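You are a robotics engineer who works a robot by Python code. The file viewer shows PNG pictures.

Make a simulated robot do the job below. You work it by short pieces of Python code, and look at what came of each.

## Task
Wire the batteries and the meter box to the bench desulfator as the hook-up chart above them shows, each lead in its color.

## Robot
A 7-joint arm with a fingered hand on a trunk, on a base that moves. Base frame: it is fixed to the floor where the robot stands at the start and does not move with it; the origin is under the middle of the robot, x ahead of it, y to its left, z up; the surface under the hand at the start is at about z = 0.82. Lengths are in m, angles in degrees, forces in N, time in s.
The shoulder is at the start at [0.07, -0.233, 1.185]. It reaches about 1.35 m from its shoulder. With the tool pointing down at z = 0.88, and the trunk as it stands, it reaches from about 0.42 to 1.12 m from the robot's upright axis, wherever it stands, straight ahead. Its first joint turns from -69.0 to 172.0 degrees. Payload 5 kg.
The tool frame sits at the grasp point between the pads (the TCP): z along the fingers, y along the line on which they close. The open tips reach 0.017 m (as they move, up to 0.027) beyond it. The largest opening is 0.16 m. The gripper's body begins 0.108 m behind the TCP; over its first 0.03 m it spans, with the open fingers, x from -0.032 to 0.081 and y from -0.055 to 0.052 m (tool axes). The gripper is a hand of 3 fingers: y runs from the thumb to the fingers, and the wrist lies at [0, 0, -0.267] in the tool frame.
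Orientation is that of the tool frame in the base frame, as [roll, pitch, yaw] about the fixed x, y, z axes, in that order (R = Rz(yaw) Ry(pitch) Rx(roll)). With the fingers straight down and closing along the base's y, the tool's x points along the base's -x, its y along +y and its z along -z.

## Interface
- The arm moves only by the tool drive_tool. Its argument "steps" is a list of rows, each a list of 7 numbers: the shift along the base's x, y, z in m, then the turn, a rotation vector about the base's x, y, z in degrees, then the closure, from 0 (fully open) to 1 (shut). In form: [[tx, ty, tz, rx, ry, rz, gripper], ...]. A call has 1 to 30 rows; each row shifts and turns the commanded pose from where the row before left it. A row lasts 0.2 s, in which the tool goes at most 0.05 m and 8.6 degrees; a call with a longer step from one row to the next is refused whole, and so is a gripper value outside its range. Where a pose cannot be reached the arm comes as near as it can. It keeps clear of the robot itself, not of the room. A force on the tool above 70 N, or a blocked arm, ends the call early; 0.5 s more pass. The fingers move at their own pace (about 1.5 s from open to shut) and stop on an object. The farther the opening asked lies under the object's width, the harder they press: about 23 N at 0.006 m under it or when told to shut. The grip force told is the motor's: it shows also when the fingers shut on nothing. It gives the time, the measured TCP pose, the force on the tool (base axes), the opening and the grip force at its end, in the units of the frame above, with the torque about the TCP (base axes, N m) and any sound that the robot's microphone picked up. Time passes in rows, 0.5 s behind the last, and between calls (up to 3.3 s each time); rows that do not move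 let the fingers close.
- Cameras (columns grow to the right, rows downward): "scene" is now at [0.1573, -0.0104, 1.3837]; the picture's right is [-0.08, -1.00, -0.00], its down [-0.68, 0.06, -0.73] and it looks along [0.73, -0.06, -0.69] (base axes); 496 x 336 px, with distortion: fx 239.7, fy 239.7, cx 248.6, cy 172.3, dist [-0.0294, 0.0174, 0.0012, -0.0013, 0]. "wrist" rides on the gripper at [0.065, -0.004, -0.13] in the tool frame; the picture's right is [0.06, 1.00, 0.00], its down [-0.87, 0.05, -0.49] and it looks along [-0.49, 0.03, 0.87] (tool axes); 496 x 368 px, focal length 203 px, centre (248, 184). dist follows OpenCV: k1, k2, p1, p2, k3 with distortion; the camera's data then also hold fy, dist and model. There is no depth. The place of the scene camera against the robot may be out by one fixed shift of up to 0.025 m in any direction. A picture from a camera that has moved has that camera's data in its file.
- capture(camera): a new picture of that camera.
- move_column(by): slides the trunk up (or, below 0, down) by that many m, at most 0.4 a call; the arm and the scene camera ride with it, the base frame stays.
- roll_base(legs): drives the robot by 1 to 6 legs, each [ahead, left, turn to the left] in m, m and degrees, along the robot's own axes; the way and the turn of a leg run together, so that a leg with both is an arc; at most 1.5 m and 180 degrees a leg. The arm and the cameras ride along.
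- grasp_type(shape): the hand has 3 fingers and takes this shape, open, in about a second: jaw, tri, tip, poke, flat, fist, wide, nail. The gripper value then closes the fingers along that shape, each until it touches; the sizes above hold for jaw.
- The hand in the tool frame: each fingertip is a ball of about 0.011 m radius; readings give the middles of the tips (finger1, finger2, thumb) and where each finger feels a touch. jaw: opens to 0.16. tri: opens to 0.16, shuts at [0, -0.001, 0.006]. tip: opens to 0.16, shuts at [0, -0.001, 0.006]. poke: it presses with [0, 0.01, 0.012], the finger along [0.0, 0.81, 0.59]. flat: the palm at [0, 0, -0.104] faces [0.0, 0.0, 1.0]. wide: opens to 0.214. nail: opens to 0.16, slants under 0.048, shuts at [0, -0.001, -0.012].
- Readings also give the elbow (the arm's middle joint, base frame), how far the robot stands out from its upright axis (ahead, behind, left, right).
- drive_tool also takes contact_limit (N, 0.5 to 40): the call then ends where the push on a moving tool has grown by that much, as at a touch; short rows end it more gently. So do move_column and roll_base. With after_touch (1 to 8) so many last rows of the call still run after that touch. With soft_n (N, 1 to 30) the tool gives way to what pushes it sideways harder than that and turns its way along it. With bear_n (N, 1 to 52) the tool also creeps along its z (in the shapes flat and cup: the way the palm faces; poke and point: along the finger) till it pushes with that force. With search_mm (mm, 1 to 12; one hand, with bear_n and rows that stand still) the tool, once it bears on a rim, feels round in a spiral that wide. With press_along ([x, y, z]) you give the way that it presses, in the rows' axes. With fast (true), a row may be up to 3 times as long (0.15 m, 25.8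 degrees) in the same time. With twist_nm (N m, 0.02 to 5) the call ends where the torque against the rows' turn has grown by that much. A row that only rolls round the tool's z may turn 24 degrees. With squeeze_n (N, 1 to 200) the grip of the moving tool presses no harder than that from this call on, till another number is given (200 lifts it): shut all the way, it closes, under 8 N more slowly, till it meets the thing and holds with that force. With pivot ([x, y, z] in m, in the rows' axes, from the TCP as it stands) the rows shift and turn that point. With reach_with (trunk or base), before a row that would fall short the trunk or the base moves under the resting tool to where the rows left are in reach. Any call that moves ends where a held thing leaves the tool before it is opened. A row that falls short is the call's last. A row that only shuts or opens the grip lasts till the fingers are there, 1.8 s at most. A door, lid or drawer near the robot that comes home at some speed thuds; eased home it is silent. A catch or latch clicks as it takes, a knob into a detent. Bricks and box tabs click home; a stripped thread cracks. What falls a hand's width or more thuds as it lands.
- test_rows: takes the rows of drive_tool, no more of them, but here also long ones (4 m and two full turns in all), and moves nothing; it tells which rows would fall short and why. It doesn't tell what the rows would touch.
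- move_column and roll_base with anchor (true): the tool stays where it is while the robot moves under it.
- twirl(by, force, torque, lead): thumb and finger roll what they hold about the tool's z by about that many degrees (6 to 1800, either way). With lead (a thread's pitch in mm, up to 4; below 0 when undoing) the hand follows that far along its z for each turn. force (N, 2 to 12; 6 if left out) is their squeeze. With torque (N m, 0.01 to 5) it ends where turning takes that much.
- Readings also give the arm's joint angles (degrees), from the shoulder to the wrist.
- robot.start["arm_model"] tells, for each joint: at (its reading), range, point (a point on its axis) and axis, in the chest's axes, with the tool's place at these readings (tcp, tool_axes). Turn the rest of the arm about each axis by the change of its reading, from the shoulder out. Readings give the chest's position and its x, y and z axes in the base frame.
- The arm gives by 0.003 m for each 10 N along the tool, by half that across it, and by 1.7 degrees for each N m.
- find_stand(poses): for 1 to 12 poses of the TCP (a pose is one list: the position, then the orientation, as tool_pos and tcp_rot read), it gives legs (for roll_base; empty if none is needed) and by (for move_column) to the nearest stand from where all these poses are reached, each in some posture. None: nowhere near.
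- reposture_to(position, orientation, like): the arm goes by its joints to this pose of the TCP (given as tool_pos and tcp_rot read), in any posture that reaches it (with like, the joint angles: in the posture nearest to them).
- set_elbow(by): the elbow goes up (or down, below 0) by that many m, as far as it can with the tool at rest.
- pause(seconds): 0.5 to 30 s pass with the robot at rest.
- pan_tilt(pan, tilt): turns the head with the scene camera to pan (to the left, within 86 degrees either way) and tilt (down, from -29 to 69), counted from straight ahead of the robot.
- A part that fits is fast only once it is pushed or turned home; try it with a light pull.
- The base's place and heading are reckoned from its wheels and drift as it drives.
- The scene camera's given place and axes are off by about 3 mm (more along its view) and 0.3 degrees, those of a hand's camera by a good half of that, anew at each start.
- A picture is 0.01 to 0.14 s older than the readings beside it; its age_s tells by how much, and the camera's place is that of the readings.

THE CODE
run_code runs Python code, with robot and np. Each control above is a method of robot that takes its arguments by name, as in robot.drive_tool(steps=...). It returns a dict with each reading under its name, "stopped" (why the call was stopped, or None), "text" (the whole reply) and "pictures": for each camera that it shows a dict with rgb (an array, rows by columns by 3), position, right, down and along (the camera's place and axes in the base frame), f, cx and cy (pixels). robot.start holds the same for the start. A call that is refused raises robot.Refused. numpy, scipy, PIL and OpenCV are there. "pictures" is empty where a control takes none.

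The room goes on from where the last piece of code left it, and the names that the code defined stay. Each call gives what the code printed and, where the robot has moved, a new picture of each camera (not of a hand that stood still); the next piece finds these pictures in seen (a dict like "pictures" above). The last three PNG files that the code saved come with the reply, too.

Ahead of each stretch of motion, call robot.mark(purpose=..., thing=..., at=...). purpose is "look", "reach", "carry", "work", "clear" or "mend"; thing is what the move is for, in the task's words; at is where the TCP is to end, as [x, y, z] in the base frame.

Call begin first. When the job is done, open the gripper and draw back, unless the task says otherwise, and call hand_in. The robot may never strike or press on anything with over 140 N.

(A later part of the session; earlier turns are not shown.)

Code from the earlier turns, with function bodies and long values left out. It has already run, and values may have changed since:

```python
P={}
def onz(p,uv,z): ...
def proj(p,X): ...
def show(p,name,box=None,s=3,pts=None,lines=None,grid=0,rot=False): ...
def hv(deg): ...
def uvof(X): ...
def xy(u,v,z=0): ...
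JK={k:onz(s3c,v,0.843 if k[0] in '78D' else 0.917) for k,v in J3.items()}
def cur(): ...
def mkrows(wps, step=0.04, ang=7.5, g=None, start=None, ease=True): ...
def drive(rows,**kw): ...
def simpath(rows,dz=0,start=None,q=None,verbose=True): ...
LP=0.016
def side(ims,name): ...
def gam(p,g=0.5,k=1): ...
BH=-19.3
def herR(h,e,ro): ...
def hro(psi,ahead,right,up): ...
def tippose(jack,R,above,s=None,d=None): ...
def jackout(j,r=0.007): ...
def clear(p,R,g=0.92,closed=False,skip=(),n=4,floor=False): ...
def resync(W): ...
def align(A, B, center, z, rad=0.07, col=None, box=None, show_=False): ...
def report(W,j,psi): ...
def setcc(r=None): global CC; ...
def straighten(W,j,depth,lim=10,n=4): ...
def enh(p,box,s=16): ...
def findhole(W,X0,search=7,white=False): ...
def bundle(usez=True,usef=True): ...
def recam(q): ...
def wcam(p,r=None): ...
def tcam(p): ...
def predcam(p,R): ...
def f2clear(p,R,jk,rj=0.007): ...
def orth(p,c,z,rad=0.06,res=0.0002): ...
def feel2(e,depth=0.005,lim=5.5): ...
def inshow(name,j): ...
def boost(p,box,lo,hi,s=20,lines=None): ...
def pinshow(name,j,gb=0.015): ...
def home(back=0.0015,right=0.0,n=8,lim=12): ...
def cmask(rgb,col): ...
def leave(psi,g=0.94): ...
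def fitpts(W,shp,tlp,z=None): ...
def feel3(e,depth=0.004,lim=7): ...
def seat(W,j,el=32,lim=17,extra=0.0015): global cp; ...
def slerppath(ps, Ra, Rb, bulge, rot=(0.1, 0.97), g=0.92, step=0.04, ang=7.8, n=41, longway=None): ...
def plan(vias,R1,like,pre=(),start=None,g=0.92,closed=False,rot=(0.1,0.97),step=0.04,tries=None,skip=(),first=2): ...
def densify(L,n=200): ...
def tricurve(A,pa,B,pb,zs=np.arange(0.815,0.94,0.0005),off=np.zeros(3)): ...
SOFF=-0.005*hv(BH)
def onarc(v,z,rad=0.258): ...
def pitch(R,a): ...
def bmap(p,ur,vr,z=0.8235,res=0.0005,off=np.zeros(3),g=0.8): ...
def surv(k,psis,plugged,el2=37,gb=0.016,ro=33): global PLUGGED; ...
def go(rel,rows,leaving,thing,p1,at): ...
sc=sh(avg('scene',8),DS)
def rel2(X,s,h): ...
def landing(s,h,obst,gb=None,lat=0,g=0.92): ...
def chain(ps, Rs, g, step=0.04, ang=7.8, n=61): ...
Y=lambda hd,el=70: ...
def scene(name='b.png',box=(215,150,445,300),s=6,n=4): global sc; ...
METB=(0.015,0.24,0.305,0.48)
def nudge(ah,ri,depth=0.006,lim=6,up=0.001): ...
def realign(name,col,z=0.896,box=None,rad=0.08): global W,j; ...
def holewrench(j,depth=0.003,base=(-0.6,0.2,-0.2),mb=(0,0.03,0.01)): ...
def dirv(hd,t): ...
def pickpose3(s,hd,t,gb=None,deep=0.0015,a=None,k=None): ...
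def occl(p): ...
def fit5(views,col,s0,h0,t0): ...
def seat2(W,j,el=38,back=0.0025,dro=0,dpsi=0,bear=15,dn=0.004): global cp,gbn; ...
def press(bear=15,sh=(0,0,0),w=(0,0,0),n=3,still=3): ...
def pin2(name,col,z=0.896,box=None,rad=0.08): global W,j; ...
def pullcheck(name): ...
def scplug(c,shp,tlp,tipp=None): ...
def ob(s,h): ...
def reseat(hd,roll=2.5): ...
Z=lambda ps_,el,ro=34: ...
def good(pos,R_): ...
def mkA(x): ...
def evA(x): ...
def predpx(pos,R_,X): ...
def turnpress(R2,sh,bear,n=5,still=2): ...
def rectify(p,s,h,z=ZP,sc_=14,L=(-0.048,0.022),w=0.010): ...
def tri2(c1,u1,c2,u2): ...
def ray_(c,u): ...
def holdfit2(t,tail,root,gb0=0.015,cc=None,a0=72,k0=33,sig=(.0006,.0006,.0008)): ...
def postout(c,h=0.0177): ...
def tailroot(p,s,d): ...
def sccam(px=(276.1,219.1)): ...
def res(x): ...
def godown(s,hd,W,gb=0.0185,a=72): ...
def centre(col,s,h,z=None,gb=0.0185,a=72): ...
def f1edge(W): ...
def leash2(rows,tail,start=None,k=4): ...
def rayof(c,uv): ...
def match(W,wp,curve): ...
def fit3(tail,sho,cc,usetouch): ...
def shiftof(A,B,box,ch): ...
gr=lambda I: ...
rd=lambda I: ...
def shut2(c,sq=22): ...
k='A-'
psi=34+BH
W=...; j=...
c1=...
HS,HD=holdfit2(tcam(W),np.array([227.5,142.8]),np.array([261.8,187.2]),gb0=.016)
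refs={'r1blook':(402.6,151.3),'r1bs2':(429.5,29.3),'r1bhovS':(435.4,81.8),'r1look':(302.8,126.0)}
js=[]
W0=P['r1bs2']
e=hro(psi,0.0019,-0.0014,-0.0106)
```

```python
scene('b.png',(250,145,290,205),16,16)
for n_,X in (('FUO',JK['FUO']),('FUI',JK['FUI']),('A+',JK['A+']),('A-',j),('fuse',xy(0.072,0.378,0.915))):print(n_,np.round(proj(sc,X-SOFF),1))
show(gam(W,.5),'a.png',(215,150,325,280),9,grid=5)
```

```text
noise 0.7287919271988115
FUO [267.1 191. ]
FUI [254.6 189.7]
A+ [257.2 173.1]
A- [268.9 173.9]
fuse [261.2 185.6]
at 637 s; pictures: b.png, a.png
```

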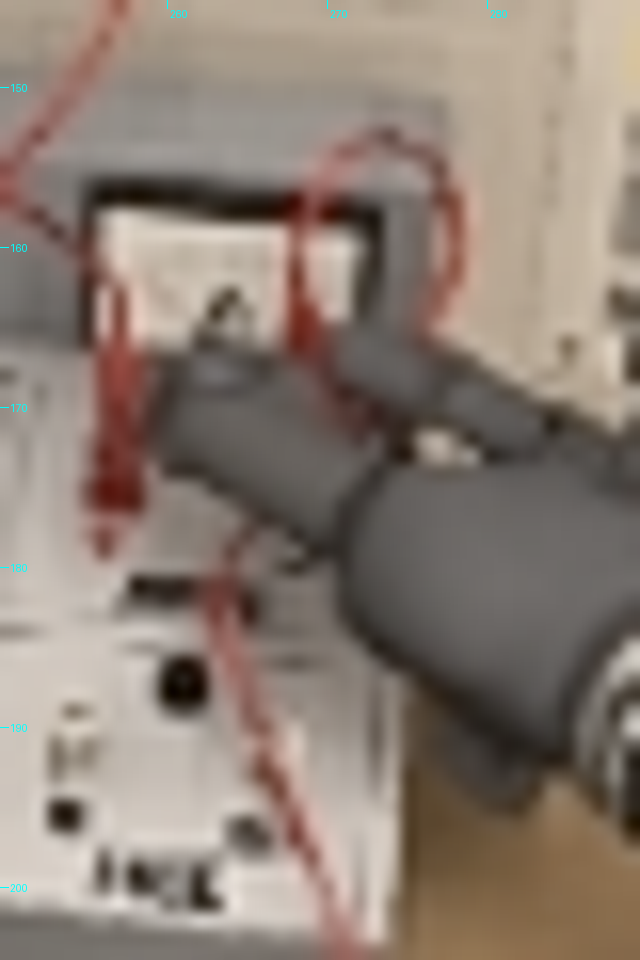

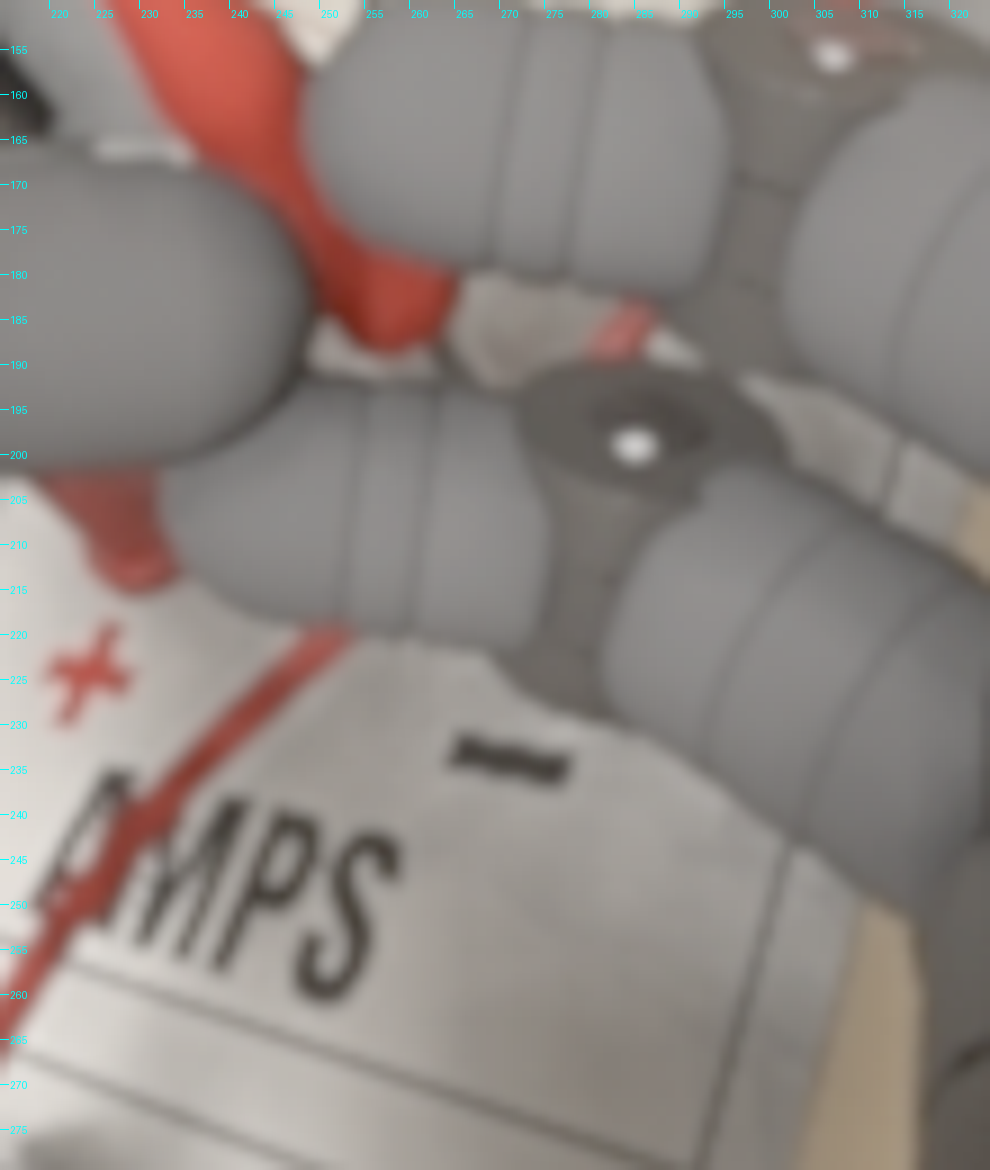

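```python
d=hro(psi+8,-0.003,0,-0.0002)
robot.mark(purpose="mend", thing="red cord lying across the AMPS− post", at=list(map(float,cur()[0]+4*d)))
r=drive([[*map(float,d),0,0,0,1.0]]*4)
realign('r4f2','red',box=METB,rad=0.11)
show(gam(W,.5),'b.png',(215,150,325,280),8,grid=5,lines=jackout(j)[:2])
```

```text
pos [1.0998, 0.1909, 0.9413] rot [-115.8, -53.7, -53.7] F [-0.2, 0.1, 0.2] M [0.03, 0.0, 0.02] open 0.0 gf 15.1 q [70.6, 50.5, -127.9, 101.0, 46.6, -33.0, -162.5] STOP: None
    fingertips: [[0.0146, 0.0109, -0.0115], [-0.0159, 0.0039, -0.015], [-0.0004, -0.0086, -0.0125]]
    touch: [[0.011, 0.0054, -0.007], -, [0.004, -0.0022, -0.0084]]
    joints allow a turn about the tool's z of: [360.0, -10.0]
align mm [-0.07 -1.07  0.04] ncc 0.67 n 9688
tip->jack ahead 10.5 right -0.5 down 4.3 mm pin lean ahead -3.4 right 2.0 deg
(np.float64(12.0), 'f2d')
at 638 s; pictures: scene, wrist, a.png, b.png
```

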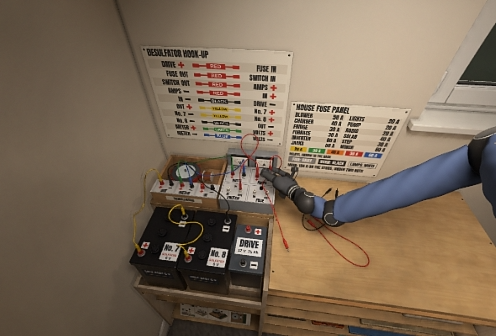

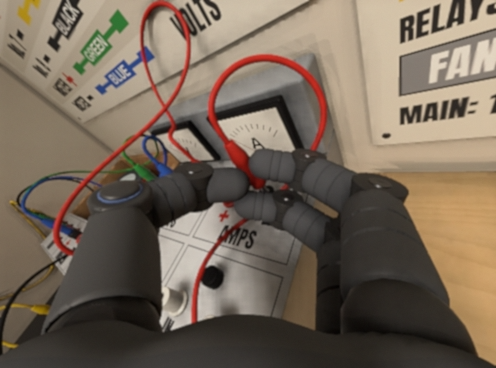

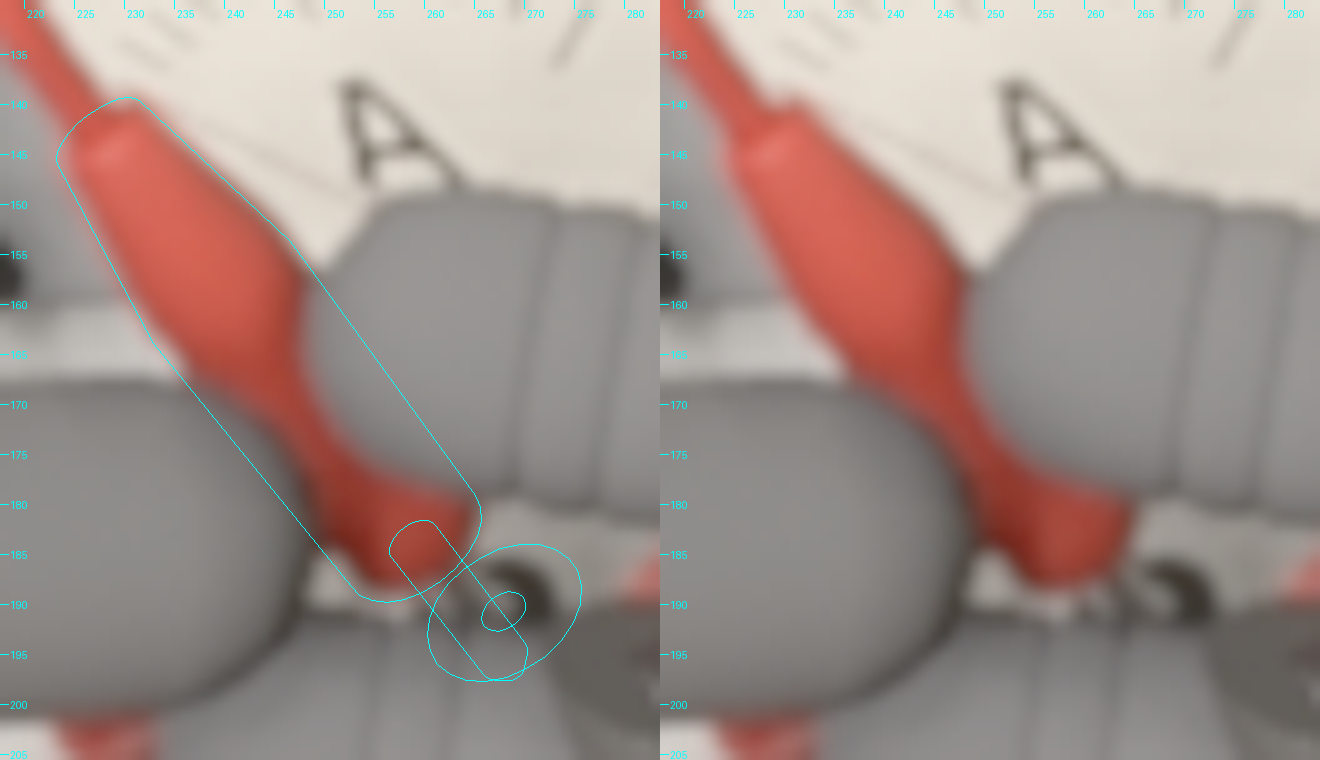

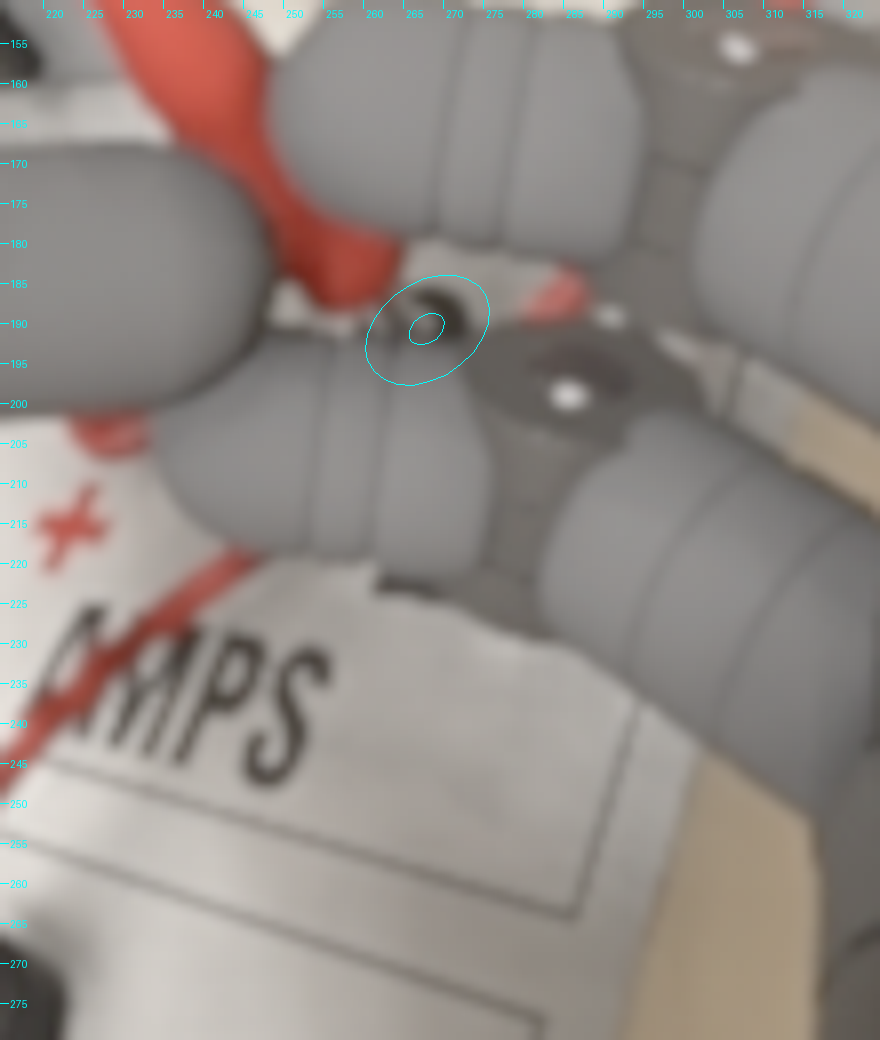

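```python
ims=[]
for uv in ((265.8,191.3),):
  for dz in (0,0.0013):
    X=onz(W,uv,JK[k][2]+dz);report(W,X,psi)
X=onz(W,(265.8,191.3),JK[k][2]+0.0013)
side([show(gam(W,.5),None,(252,178,282,200),22,grid=2,lines=jackout(X)[:2]),show(gam(W,.5),None,(252,178,282,200),22,grid=2)],'a.png')
# same check on the AMPS+ picture where the pin was in the hole
print(proj(tcam(P['r1f3']),np.array([-0.0162,0.0172,0.0031])),proj(tcam(W),HS+LP*HD))
```

```text
tip->jack ahead 10.9 right -2.4 down 4.4 mm pin lean ahead -3.4 right 2.0 deg
tip->jack ahead 9.7 right -2.0 down 3.1 mm pin lean ahead -3.4 right 2.0 deg
[265.5225 193.4367] [268.8456 196.6   ]
at 638 s; pictures: a.png
```

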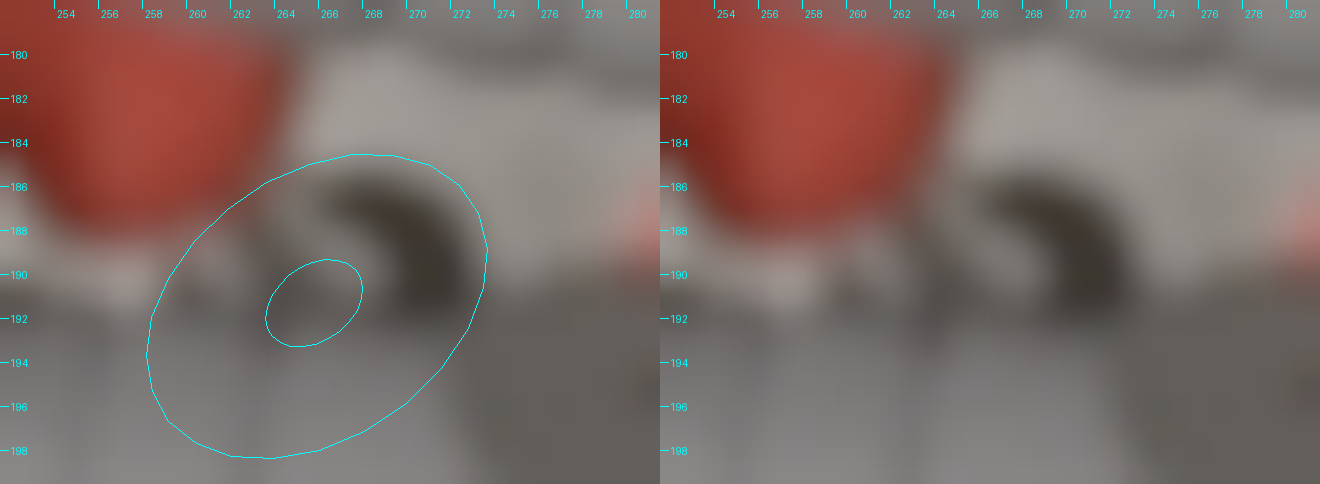

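```python
W0=W;JK[k]=onz(W,(265.6,191.6),JK[k][2]+0.0013);JK[k][2]-=0.0013
d=hro(psi,0.0093,-0.0021,0)
robot.mark(purpose="work", thing="press the red plug into AMPS−", at=list(map(float,cur()[0]+d-[0,0,0.02])))
rows=[[0,0,-0.0019,0,0,0,1.0]]+[[*map(float,d/4),0,0,0,1.0]]*4
r=drive(rows,contact_limit=3)
realign('r4f3','red',box=METB,rad=0.11)
show(gam(W,.5),'b.png',(215,150,325,280),8,grid=5,lines=jackout(j+[0,0,0.0013])[:2])
```

```text
pos [1.107, 0.1954, 0.9401] rot [-115.9, -53.6, -53.7] F [-2.3, -0.7, 1.7] M [-0.01, 0.04, -0.02] open 0.0 gf 19.5 q [70.4, 49.7, -127.4, 100.1, 45.8, -33.2, -161.7] STOP: stopped in row 5: the force on the tool changed by as much as was asked; the commanded pose now lies on the row's line, as far along as the tool got
    fingertips: [[0.0146, 0.0109, -0.0115], [-0.0161, 0.0029, -0.0144], [-0.0004, -0.0086, -0.0125]]
    touch: [[0.0109, 0.0054, -0.0075], -, [0.0034, -0.0021, -0.0075]]
    joints allow a turn about the tool's z of: [360.0, -20.0]
    stopped in row 5: the force on the tool changed by as much as was asked; the commanded pose now lies on the row's line, as far along as the tool got
align mm [0.26 0.37 0.04] ncc 0.98 n 10514
tip->jack ahead 1.2 right 0.0 down 2.9 mm pin lean ahead -3.5 right 2.0 deg
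(np.float64(4.3), 'f2d')
at 640 s; pictures: scene, wrist, a.png, b.png
```

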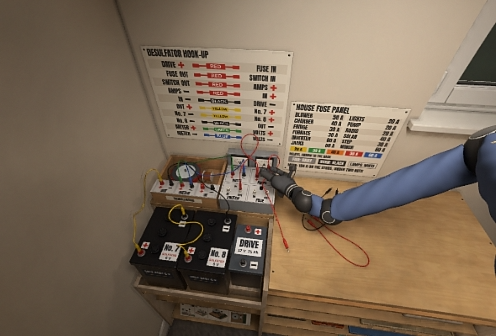

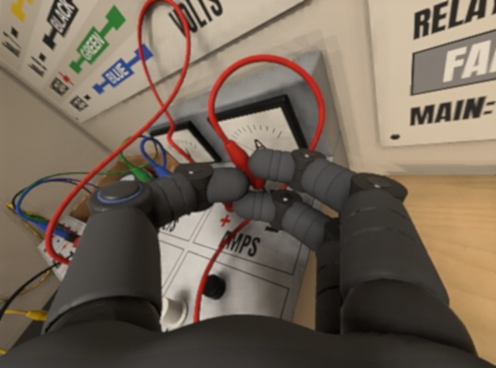

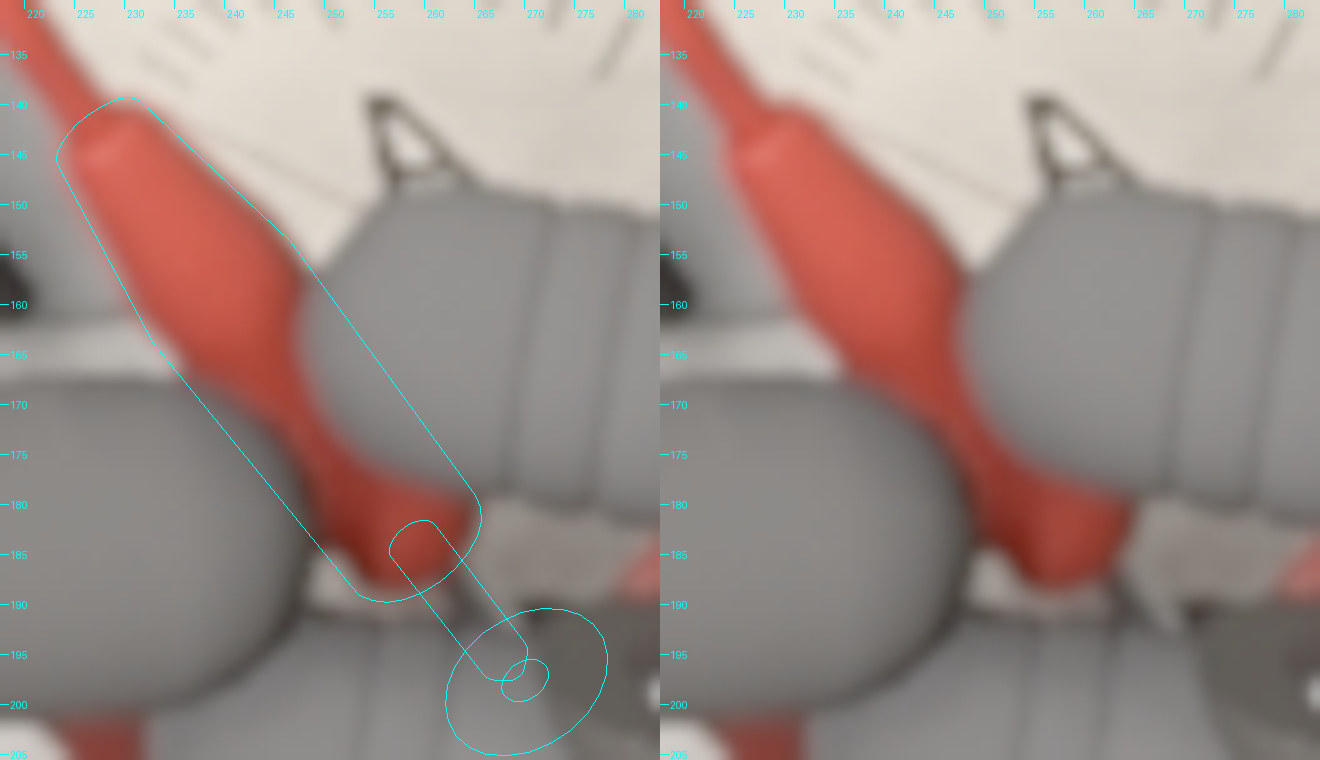

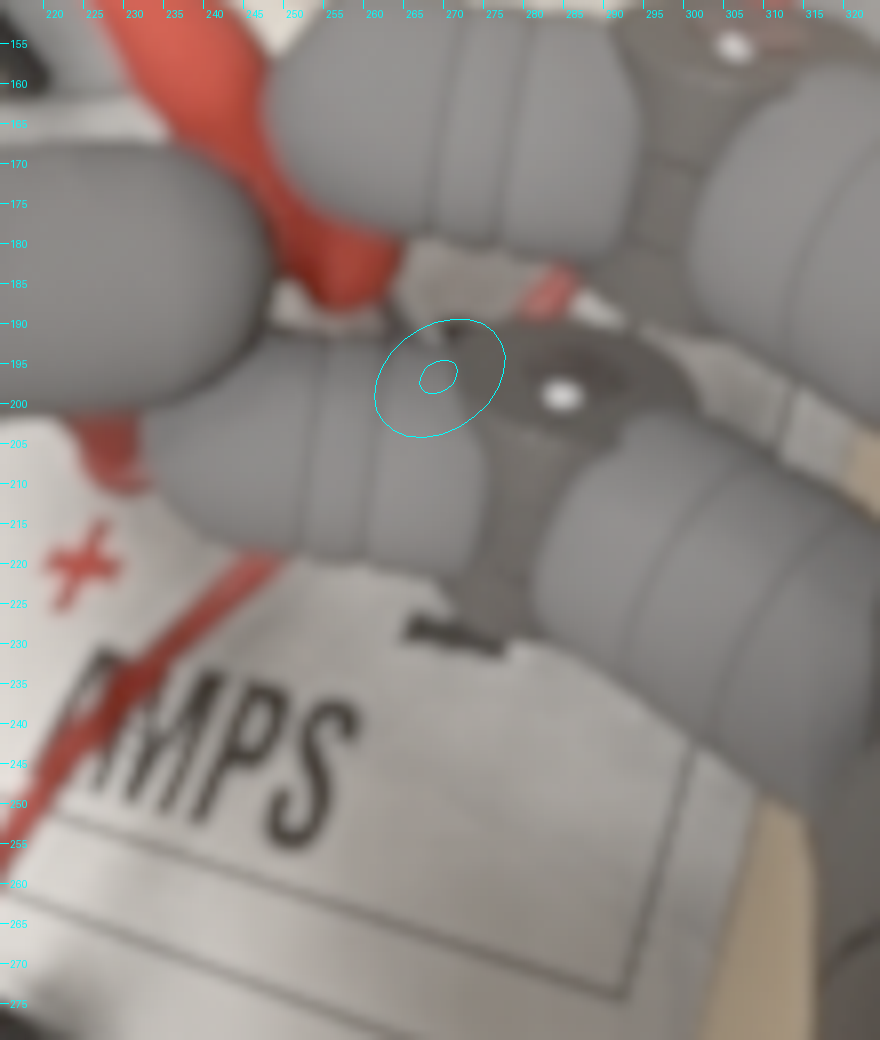

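```python
r=nudge(0.0010,-0.0009,depth=0.007,lim=5,up=0.0012)
realign('r4f4','red',box=METB,rad=0.11);holewrench(j,base=(-0.2,-0.2,0),mb=(0.01,-0.01,0.01))
```

```text
pos [1.1065, 0.1959, 0.94] rot [-115.9, -53.6, -53.7] F [-0.6, -0.2, 1.2] M [-0.01, 0.06, 0.02] open 0.0 gf 21.9 q [70.3, 49.8, -127.3, 100.2, 45.9, -33.2, -161.9] STOP: stopped in row 6: the force on the tool changed by as much as was asked; the commanded pose now lies on the row's line, as far along as the tool got
    fingertips: [[0.0146, 0.0109, -0.0115], [-0.0152, 0.0021, -0.0143], [0.0002, -0.0084, -0.0133]]
    touch: [[0.011, 0.0047, -0.0074], -, [0.0029, -0.0016, -0.0075]]
    joints allow a turn about the tool's z of: [360.0, -20.0]
    stopped in row 6: the force on the tool changed by as much as was asked; the commanded pose now lies on the row's line, as far along as the tool got
align mm [0.27 0.3  0.13] ncc 0.98 n 10575
tip->jack ahead 1.5 right 0.7 down 2.7 mm pin lean ahead -3.5 right 2.0 deg
(np.float64(4.4), 'f2d')
F [-0.4  0.   1.2] M at hole [-0.009  0.056  0.014]
at 641 s; pictures: scene, wrist, a.png
```

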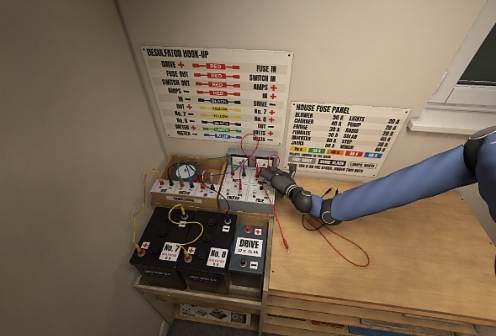

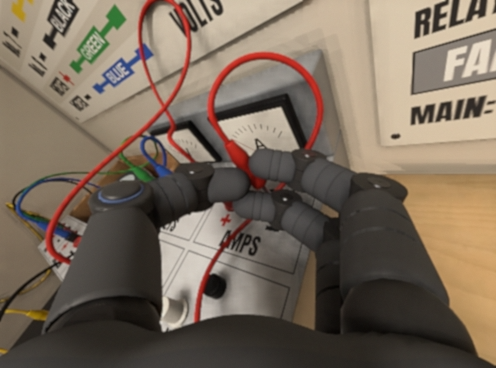

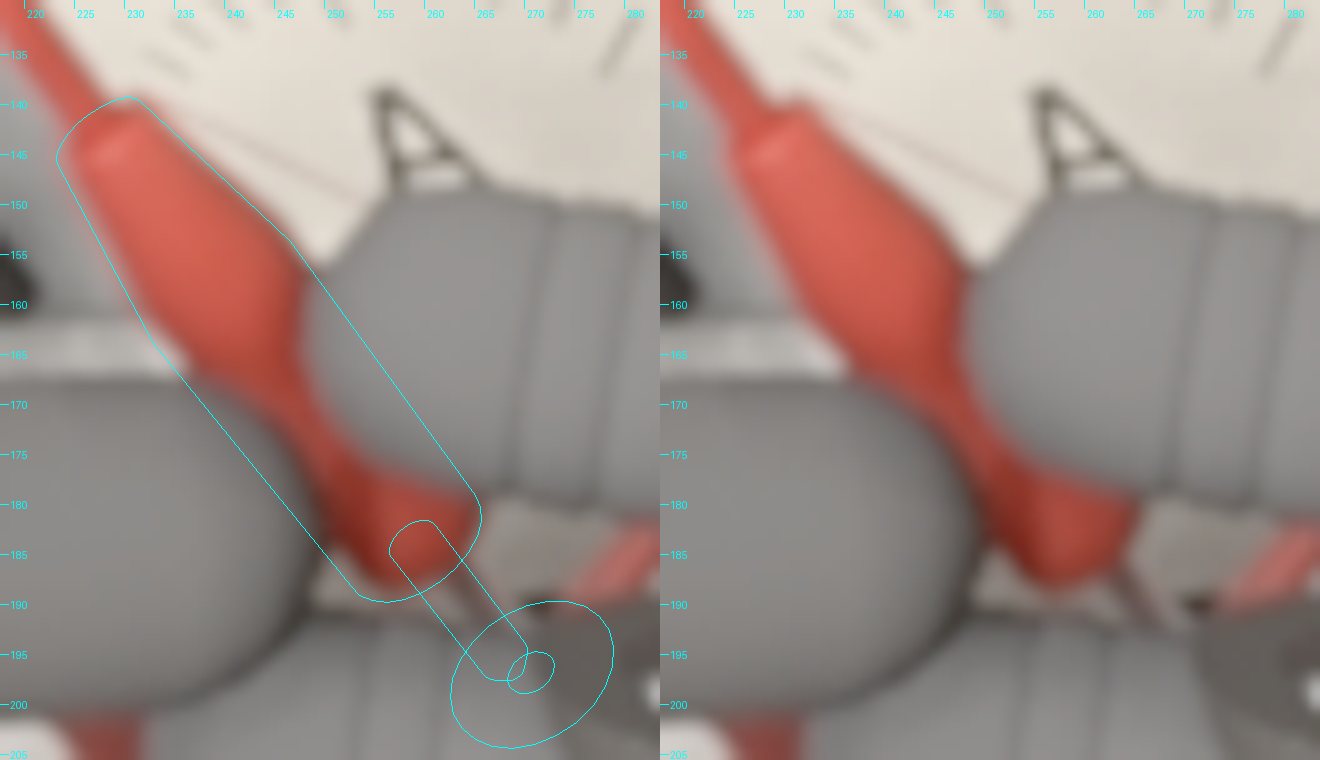

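```python
ims=[]
for n in ('r4hovA','r4f1','r4f2','r4f3','r4f4'):
    w=P[n];ims.append(show(gam(w,.5),None,(225,130,325,260),3,grid=10,lines=jackout(j+[0,0,0.0013])[:2]))
side(ims,'a.png')
def cordx(w,y,x0,x1):
    a=w['rgb'].astype(float)[y];m=np.clip((a[:,0]-a[:,1])/(a.sum(1)+10)-0.06,0,None)[x0:x1];return round(float((m*np.arange(x0,x1)).sum()/max(m.sum(),1e-6)),1)
for n in ('r4hovA','r4f1','r4f2','r4f3','r4f4'):
    w=P[n];print(n,[cordx(w,*a) for a in ((100,300,335),(140,300,330),(186,270,292),(223,236,262),(260,200,235),(300,185,215))],'hole',np.round(proj(w,j+[0,0,0.0013]),1))
```

```text
r4hovA [316.0, 312.9, 285.7, 252.1, 219.9, 204.6] hole [269.5 205.3]
r4f1 [315.2, 312.0, 284.2, 248.6, 216.6, 202.4] hole [270.  202.1]
r4f2 [321.5, 317.0, 285.1, 240.0, 205.7, 194.2] hole [265.2 191.3]
r4f3 [319.6, 314.8, 283.5, 244.0, 212.2, 197.8] hole [269.4 196.6]
r4f4 [318.7, 311.3, 280.2, 245.1, 213.6, 198.5] hole [270.  195.9]
at 641 s; pictures: a.png
```

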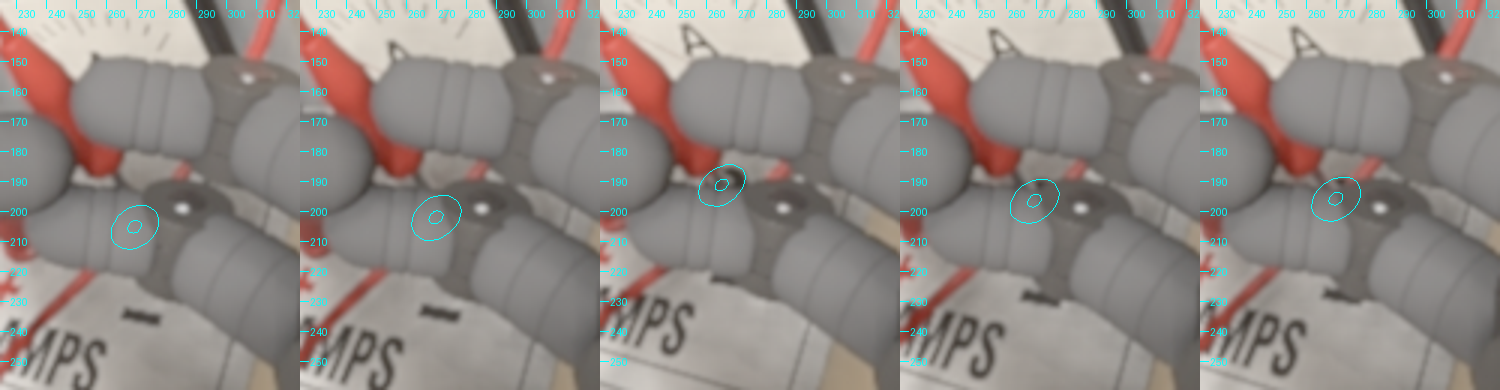

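```python
p,R=resync(W);psi=49+BH;R2=herR(psi,15,35.3);p2=tippose(j,R2,0.008)
print(clear(p2-[0,0,0.012],R2,closed=True,skip=(k,)))
rows=[[0,0,0.005,0,0,0,1.0]]+mkrows([(p2,R2)],step=0.004,ang=5,start=(p+[0,0,0.005],R),ease=False)
q2,w=simpath(rows,verbose=False);print(np.round(q2),w)
robot.mark(purpose="mend", thing="red cord lying across the AMPS− post", at=list(map(float,p2)))
r=drive(rows)
realign('r4f5','red',box=METB,rad=0.11)
w=W;print([cordx(w,*a) for a in ((100,290,335),(140,290,330),(186,266,292),(223,225,262))],'hole',np.round(proj(w,j+[0,0,0.0013]),1))
show(gam(W,.5),'b.png',(205,130,335,280),7,grid=10,lines=jackout(j+[0,0,0.0013])[:2])
```

```text
[('boxes', (0.0026, 'f2m')), ('meters', (0.01, 'f1m')), ('A+plug', (0.0286, 'thm')), ('A+', (0.0329, 'f2n'))]
[  68.   55. -120.   97.   35.  -12. -160.] (np.float64(7.923735804242743e-16), np.float64(9.542176796051564))
pos [1.1084, 0.1982, 0.945] rot [-114.8, -51.6, -40.4] F [-0.8, -0.1, 1.0] M [-0.04, 0.02, -0.04] open 0.0 gf 21.8 q [73.3, 52.7, -128.6, 96.8, 39.0, -14.2, -157.0] STOP: None
    fingertips: [[0.0146, 0.0106, -0.0105], [-0.0152, 0.0021, -0.0143], [0.0002, -0.0084, -0.0133]]
    touch: [[0.0113, 0.0049, -0.0074], -, [0.0021, -0.0016, -0.0063]]
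    joints allow a turn about the tool's z of: [350.0, -20.0]
align mm [0.31 0.46 0.01] ncc 0.86 n 9587
tip->jack ahead -1.8 right 0.4 down 6.4 mm pin lean ahead -3.6 right -0.3 deg
(np.float64(4.4), 'f2m')
[320.9, 315.2, 283.7, 236.6] hole [272.7 201.5]
at 643 s; pictures: scene, wrist, a.png, b.png
```

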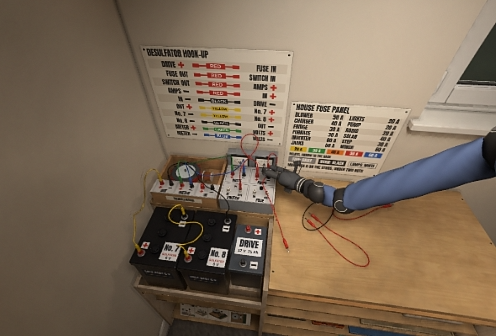

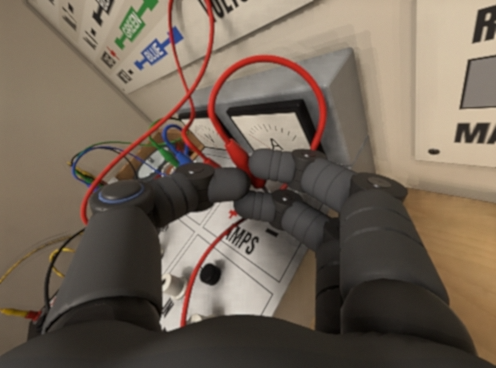

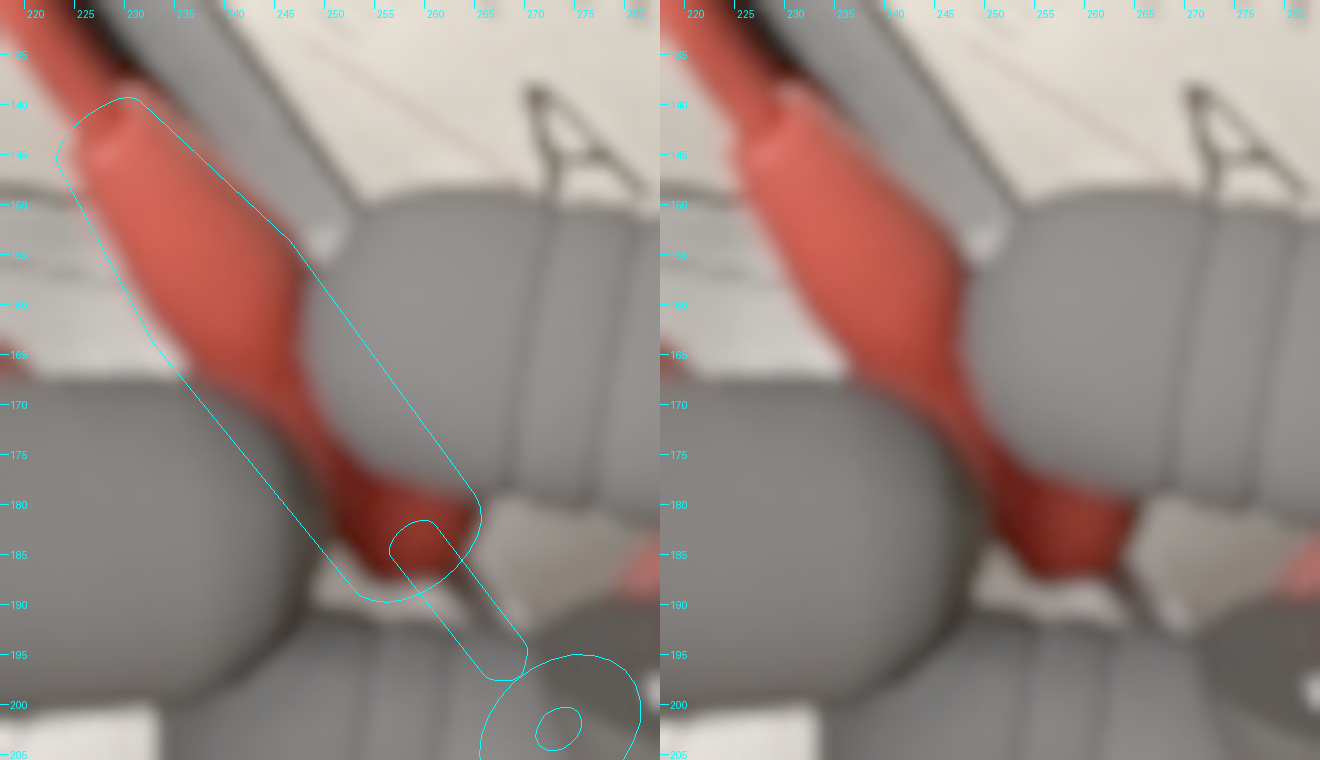

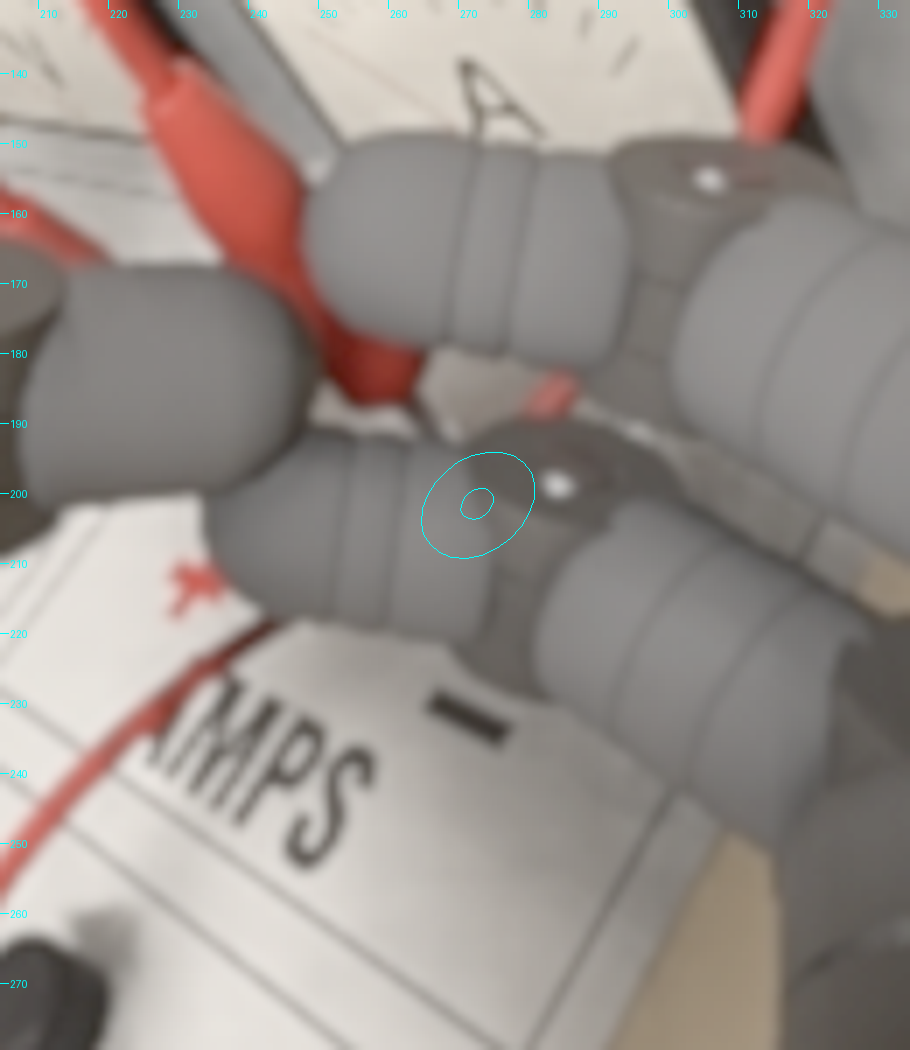

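```python
scene('b.png',(250,145,290,205),16,16)
tipw=W['tp']+W['tR']@(HS+LP*HD)
for n_,X in (('A-',j),('tip',tipw)):print(n_,np.round(proj(sc,X-SOFF),1))
ls=[np.array([j-SOFF+0.007*hv(a) for a in range(0,361,30)])]
side([show(gam(sc,.6),None,(255,160,283,190),24,grid=5,lines=ls),show(gam(sc,.6),None,(255,160,283,190),24,grid=5)],'a.png')
```

```text
noise 0.7287030155435633
A- [268.8 174.8]
tip [268.5 173.6]
at 643 s; pictures: b.png, a.png
```

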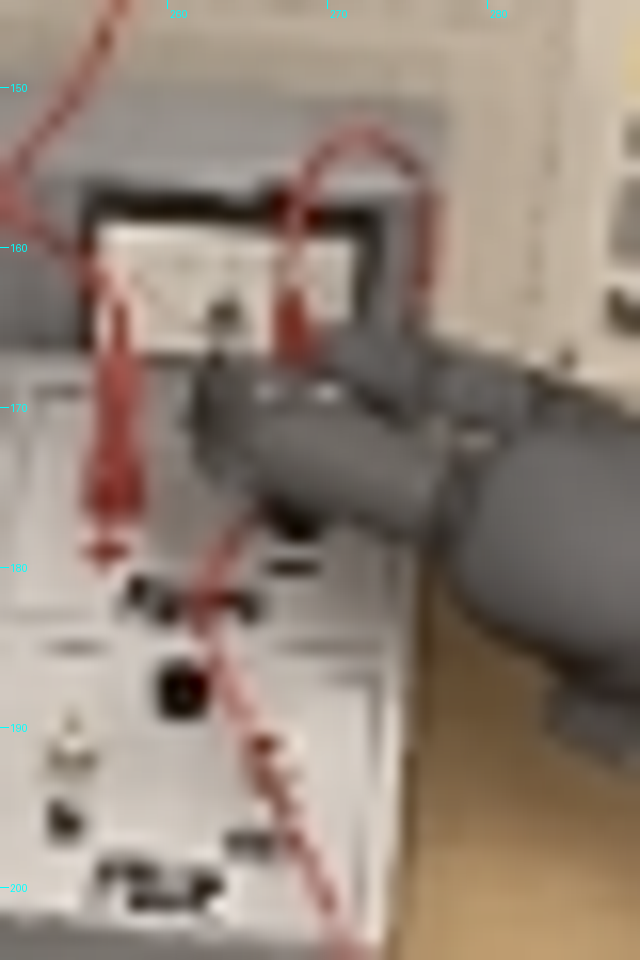

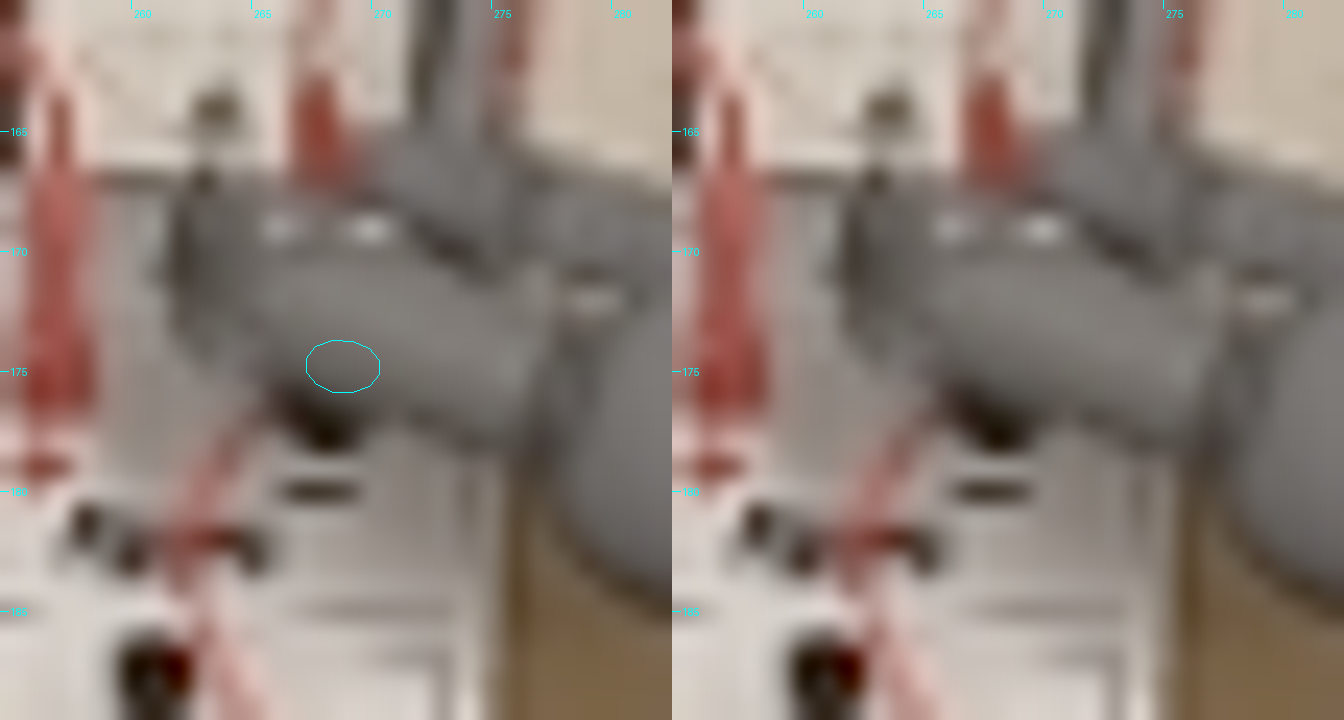

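```python
d=hro(psi,-0.0045,0.0003,-0.003)
robot.mark(purpose="work", thing="red plug past its cord into AMPS−", at=list(map(float,cur()[0]-[0,0,0.02])))
r=drive([[*map(float,d),0,0,0,1.0]],contact_limit=4)
press(3.5,sh=hro(psi,-0.002,0,0),n=4,still=2)
realign('r4f6','red',box=METB,rad=0.11)
w=W;print([cordx(w,*a) for a in ((100,290,335),(140,290,330),(186,266,292),(223,225,262))],'hole',np.round(proj(w,j+[0,0,0.0013]),1))
```

```text
pos [1.1059, 0.1944, 0.9429] rot [-114.7, -51.6, -40.2] F [-0.8, -0.4, -0.2] M [0.03, 0.02, -0.03] open 0.0 gf 22.2 q [73.1, 53.0, -128.7, 96.8, 39.3, -13.8, -157.3] STOP: None
    fingertips: [[0.0146, 0.0106, -0.0105], [-0.0152, 0.0021, -0.0143], [0.0002, -0.0084, -0.0133]]
    touch: [[0.0116, 0.0048, -0.0066], -, [0.0029, -0.0021, -0.0072]]
    joints allow a turn about the tool's z of: [350.0, -20.0]
pos [1.1035, 0.1943, 0.9416] rot [-114.8, -51.7, -40.3] F [0.3, 0.7, 2.8] M [-0.01, -0.05, 0.02] open 0.0 gf 21.9 q [72.9, 53.1, -128.7, 96.7, 39.5, -13.6, -157.4] STOP: None
    mean force: [0.44, 0.8, 3.96]
    fingertips: [[0.0146, 0.0106, -0.0105], [-0.0152, 0.0021, -0.0143], [0.0002, -0.0084, -0.0133]]
    touch: [[0.011, 0.0054, -0.0055], -, [0.0031, -0.0026, -0.0075]]
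    joints allow a turn about the tool's z of: [350.0, -20.0]
align mm [0.87 1.61 0.03] ncc 0.86 n 8989
tip->jack ahead 5.2 right -1.2 down 3.4 mm pin lean ahead -3.5 right -0.2 deg
(np.float64(7.5), 'f2d')
[320.7, 314.8, 283.8, 228.5] hole [267.3 194.1]
at 645 s; pictures: scene, wrist, a.png
```

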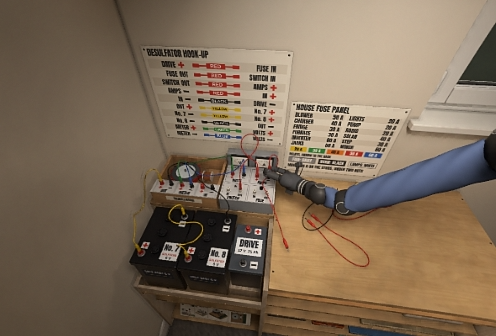

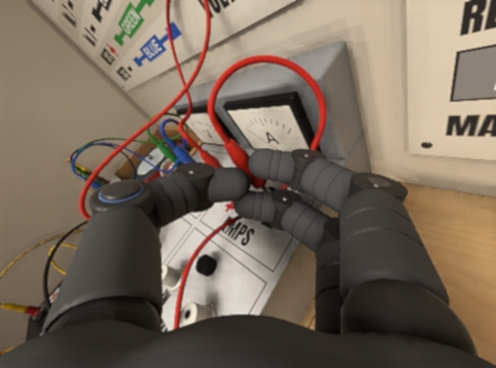

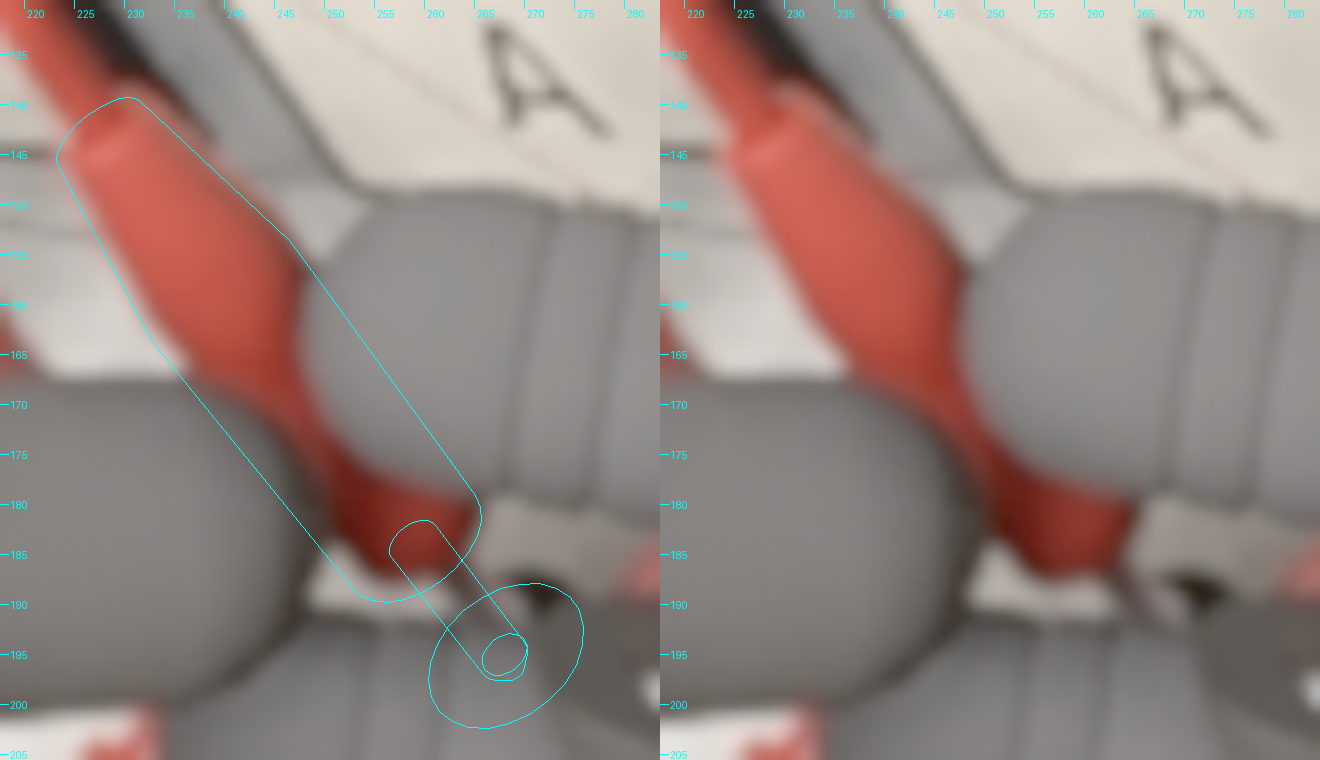

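```python
c_=robot.capture(camera='wrist');print([k_ for k_ in c_.keys()]);print(c_['text'][:400])
```

```text
['stopped', 'text', 'taken', 'pictures']
taken
at 645 s; pictures: none, as the robot has not moved
```

```python
press(3.5,sh=hro(psi,0.0042,-0.0004,0),n=6,still=3)
realign('r4f7','red',box=METB,rad=0.11)
w=W;print([cordx(w,*a) for a in ((100,290,335),(140,290,330),(186,266,292),(223,215,262))],'hole',np.round(proj(w,j+[0,0,0.0013]),1))
```

```text
pos [1.1052, 0.1965, 0.9399] rot [-115.0, -51.6, -40.2] F [-1.6, -0.8, 2.0] M [-0.01, 0.04, -0.03] open 0.0 gf 21.8 q [72.9, 52.8, -128.5, 96.5, 39.2, -13.7, -157.2] STOP: None
    mean force: [-1.18, -0.48, 2.99]
    fingertips: [[0.0147, 0.0111, -0.0107], [-0.0152, 0.0021, -0.0143], [0.0002, -0.0084, -0.0133]]
    touch: [[0.012, 0.0055, -0.0068], -, [0.0029, -0.0022, -0.0065]]
    joints allow a turn about the tool's z of: [350.0, -20.0]
align mm [0.41 1.63 0.01] ncc 0.88 n 9137
tip->jack ahead 1.5 right -0.4 down 2.0 mm pin lean ahead -3.6 right -0.2 deg
(np.float64(3.8), 'f2d')
[320.1, 315.5, 284.4, 230.1] hole [268.4 195.9]
at 647 s; pictures: scene, wrist, a.png
```

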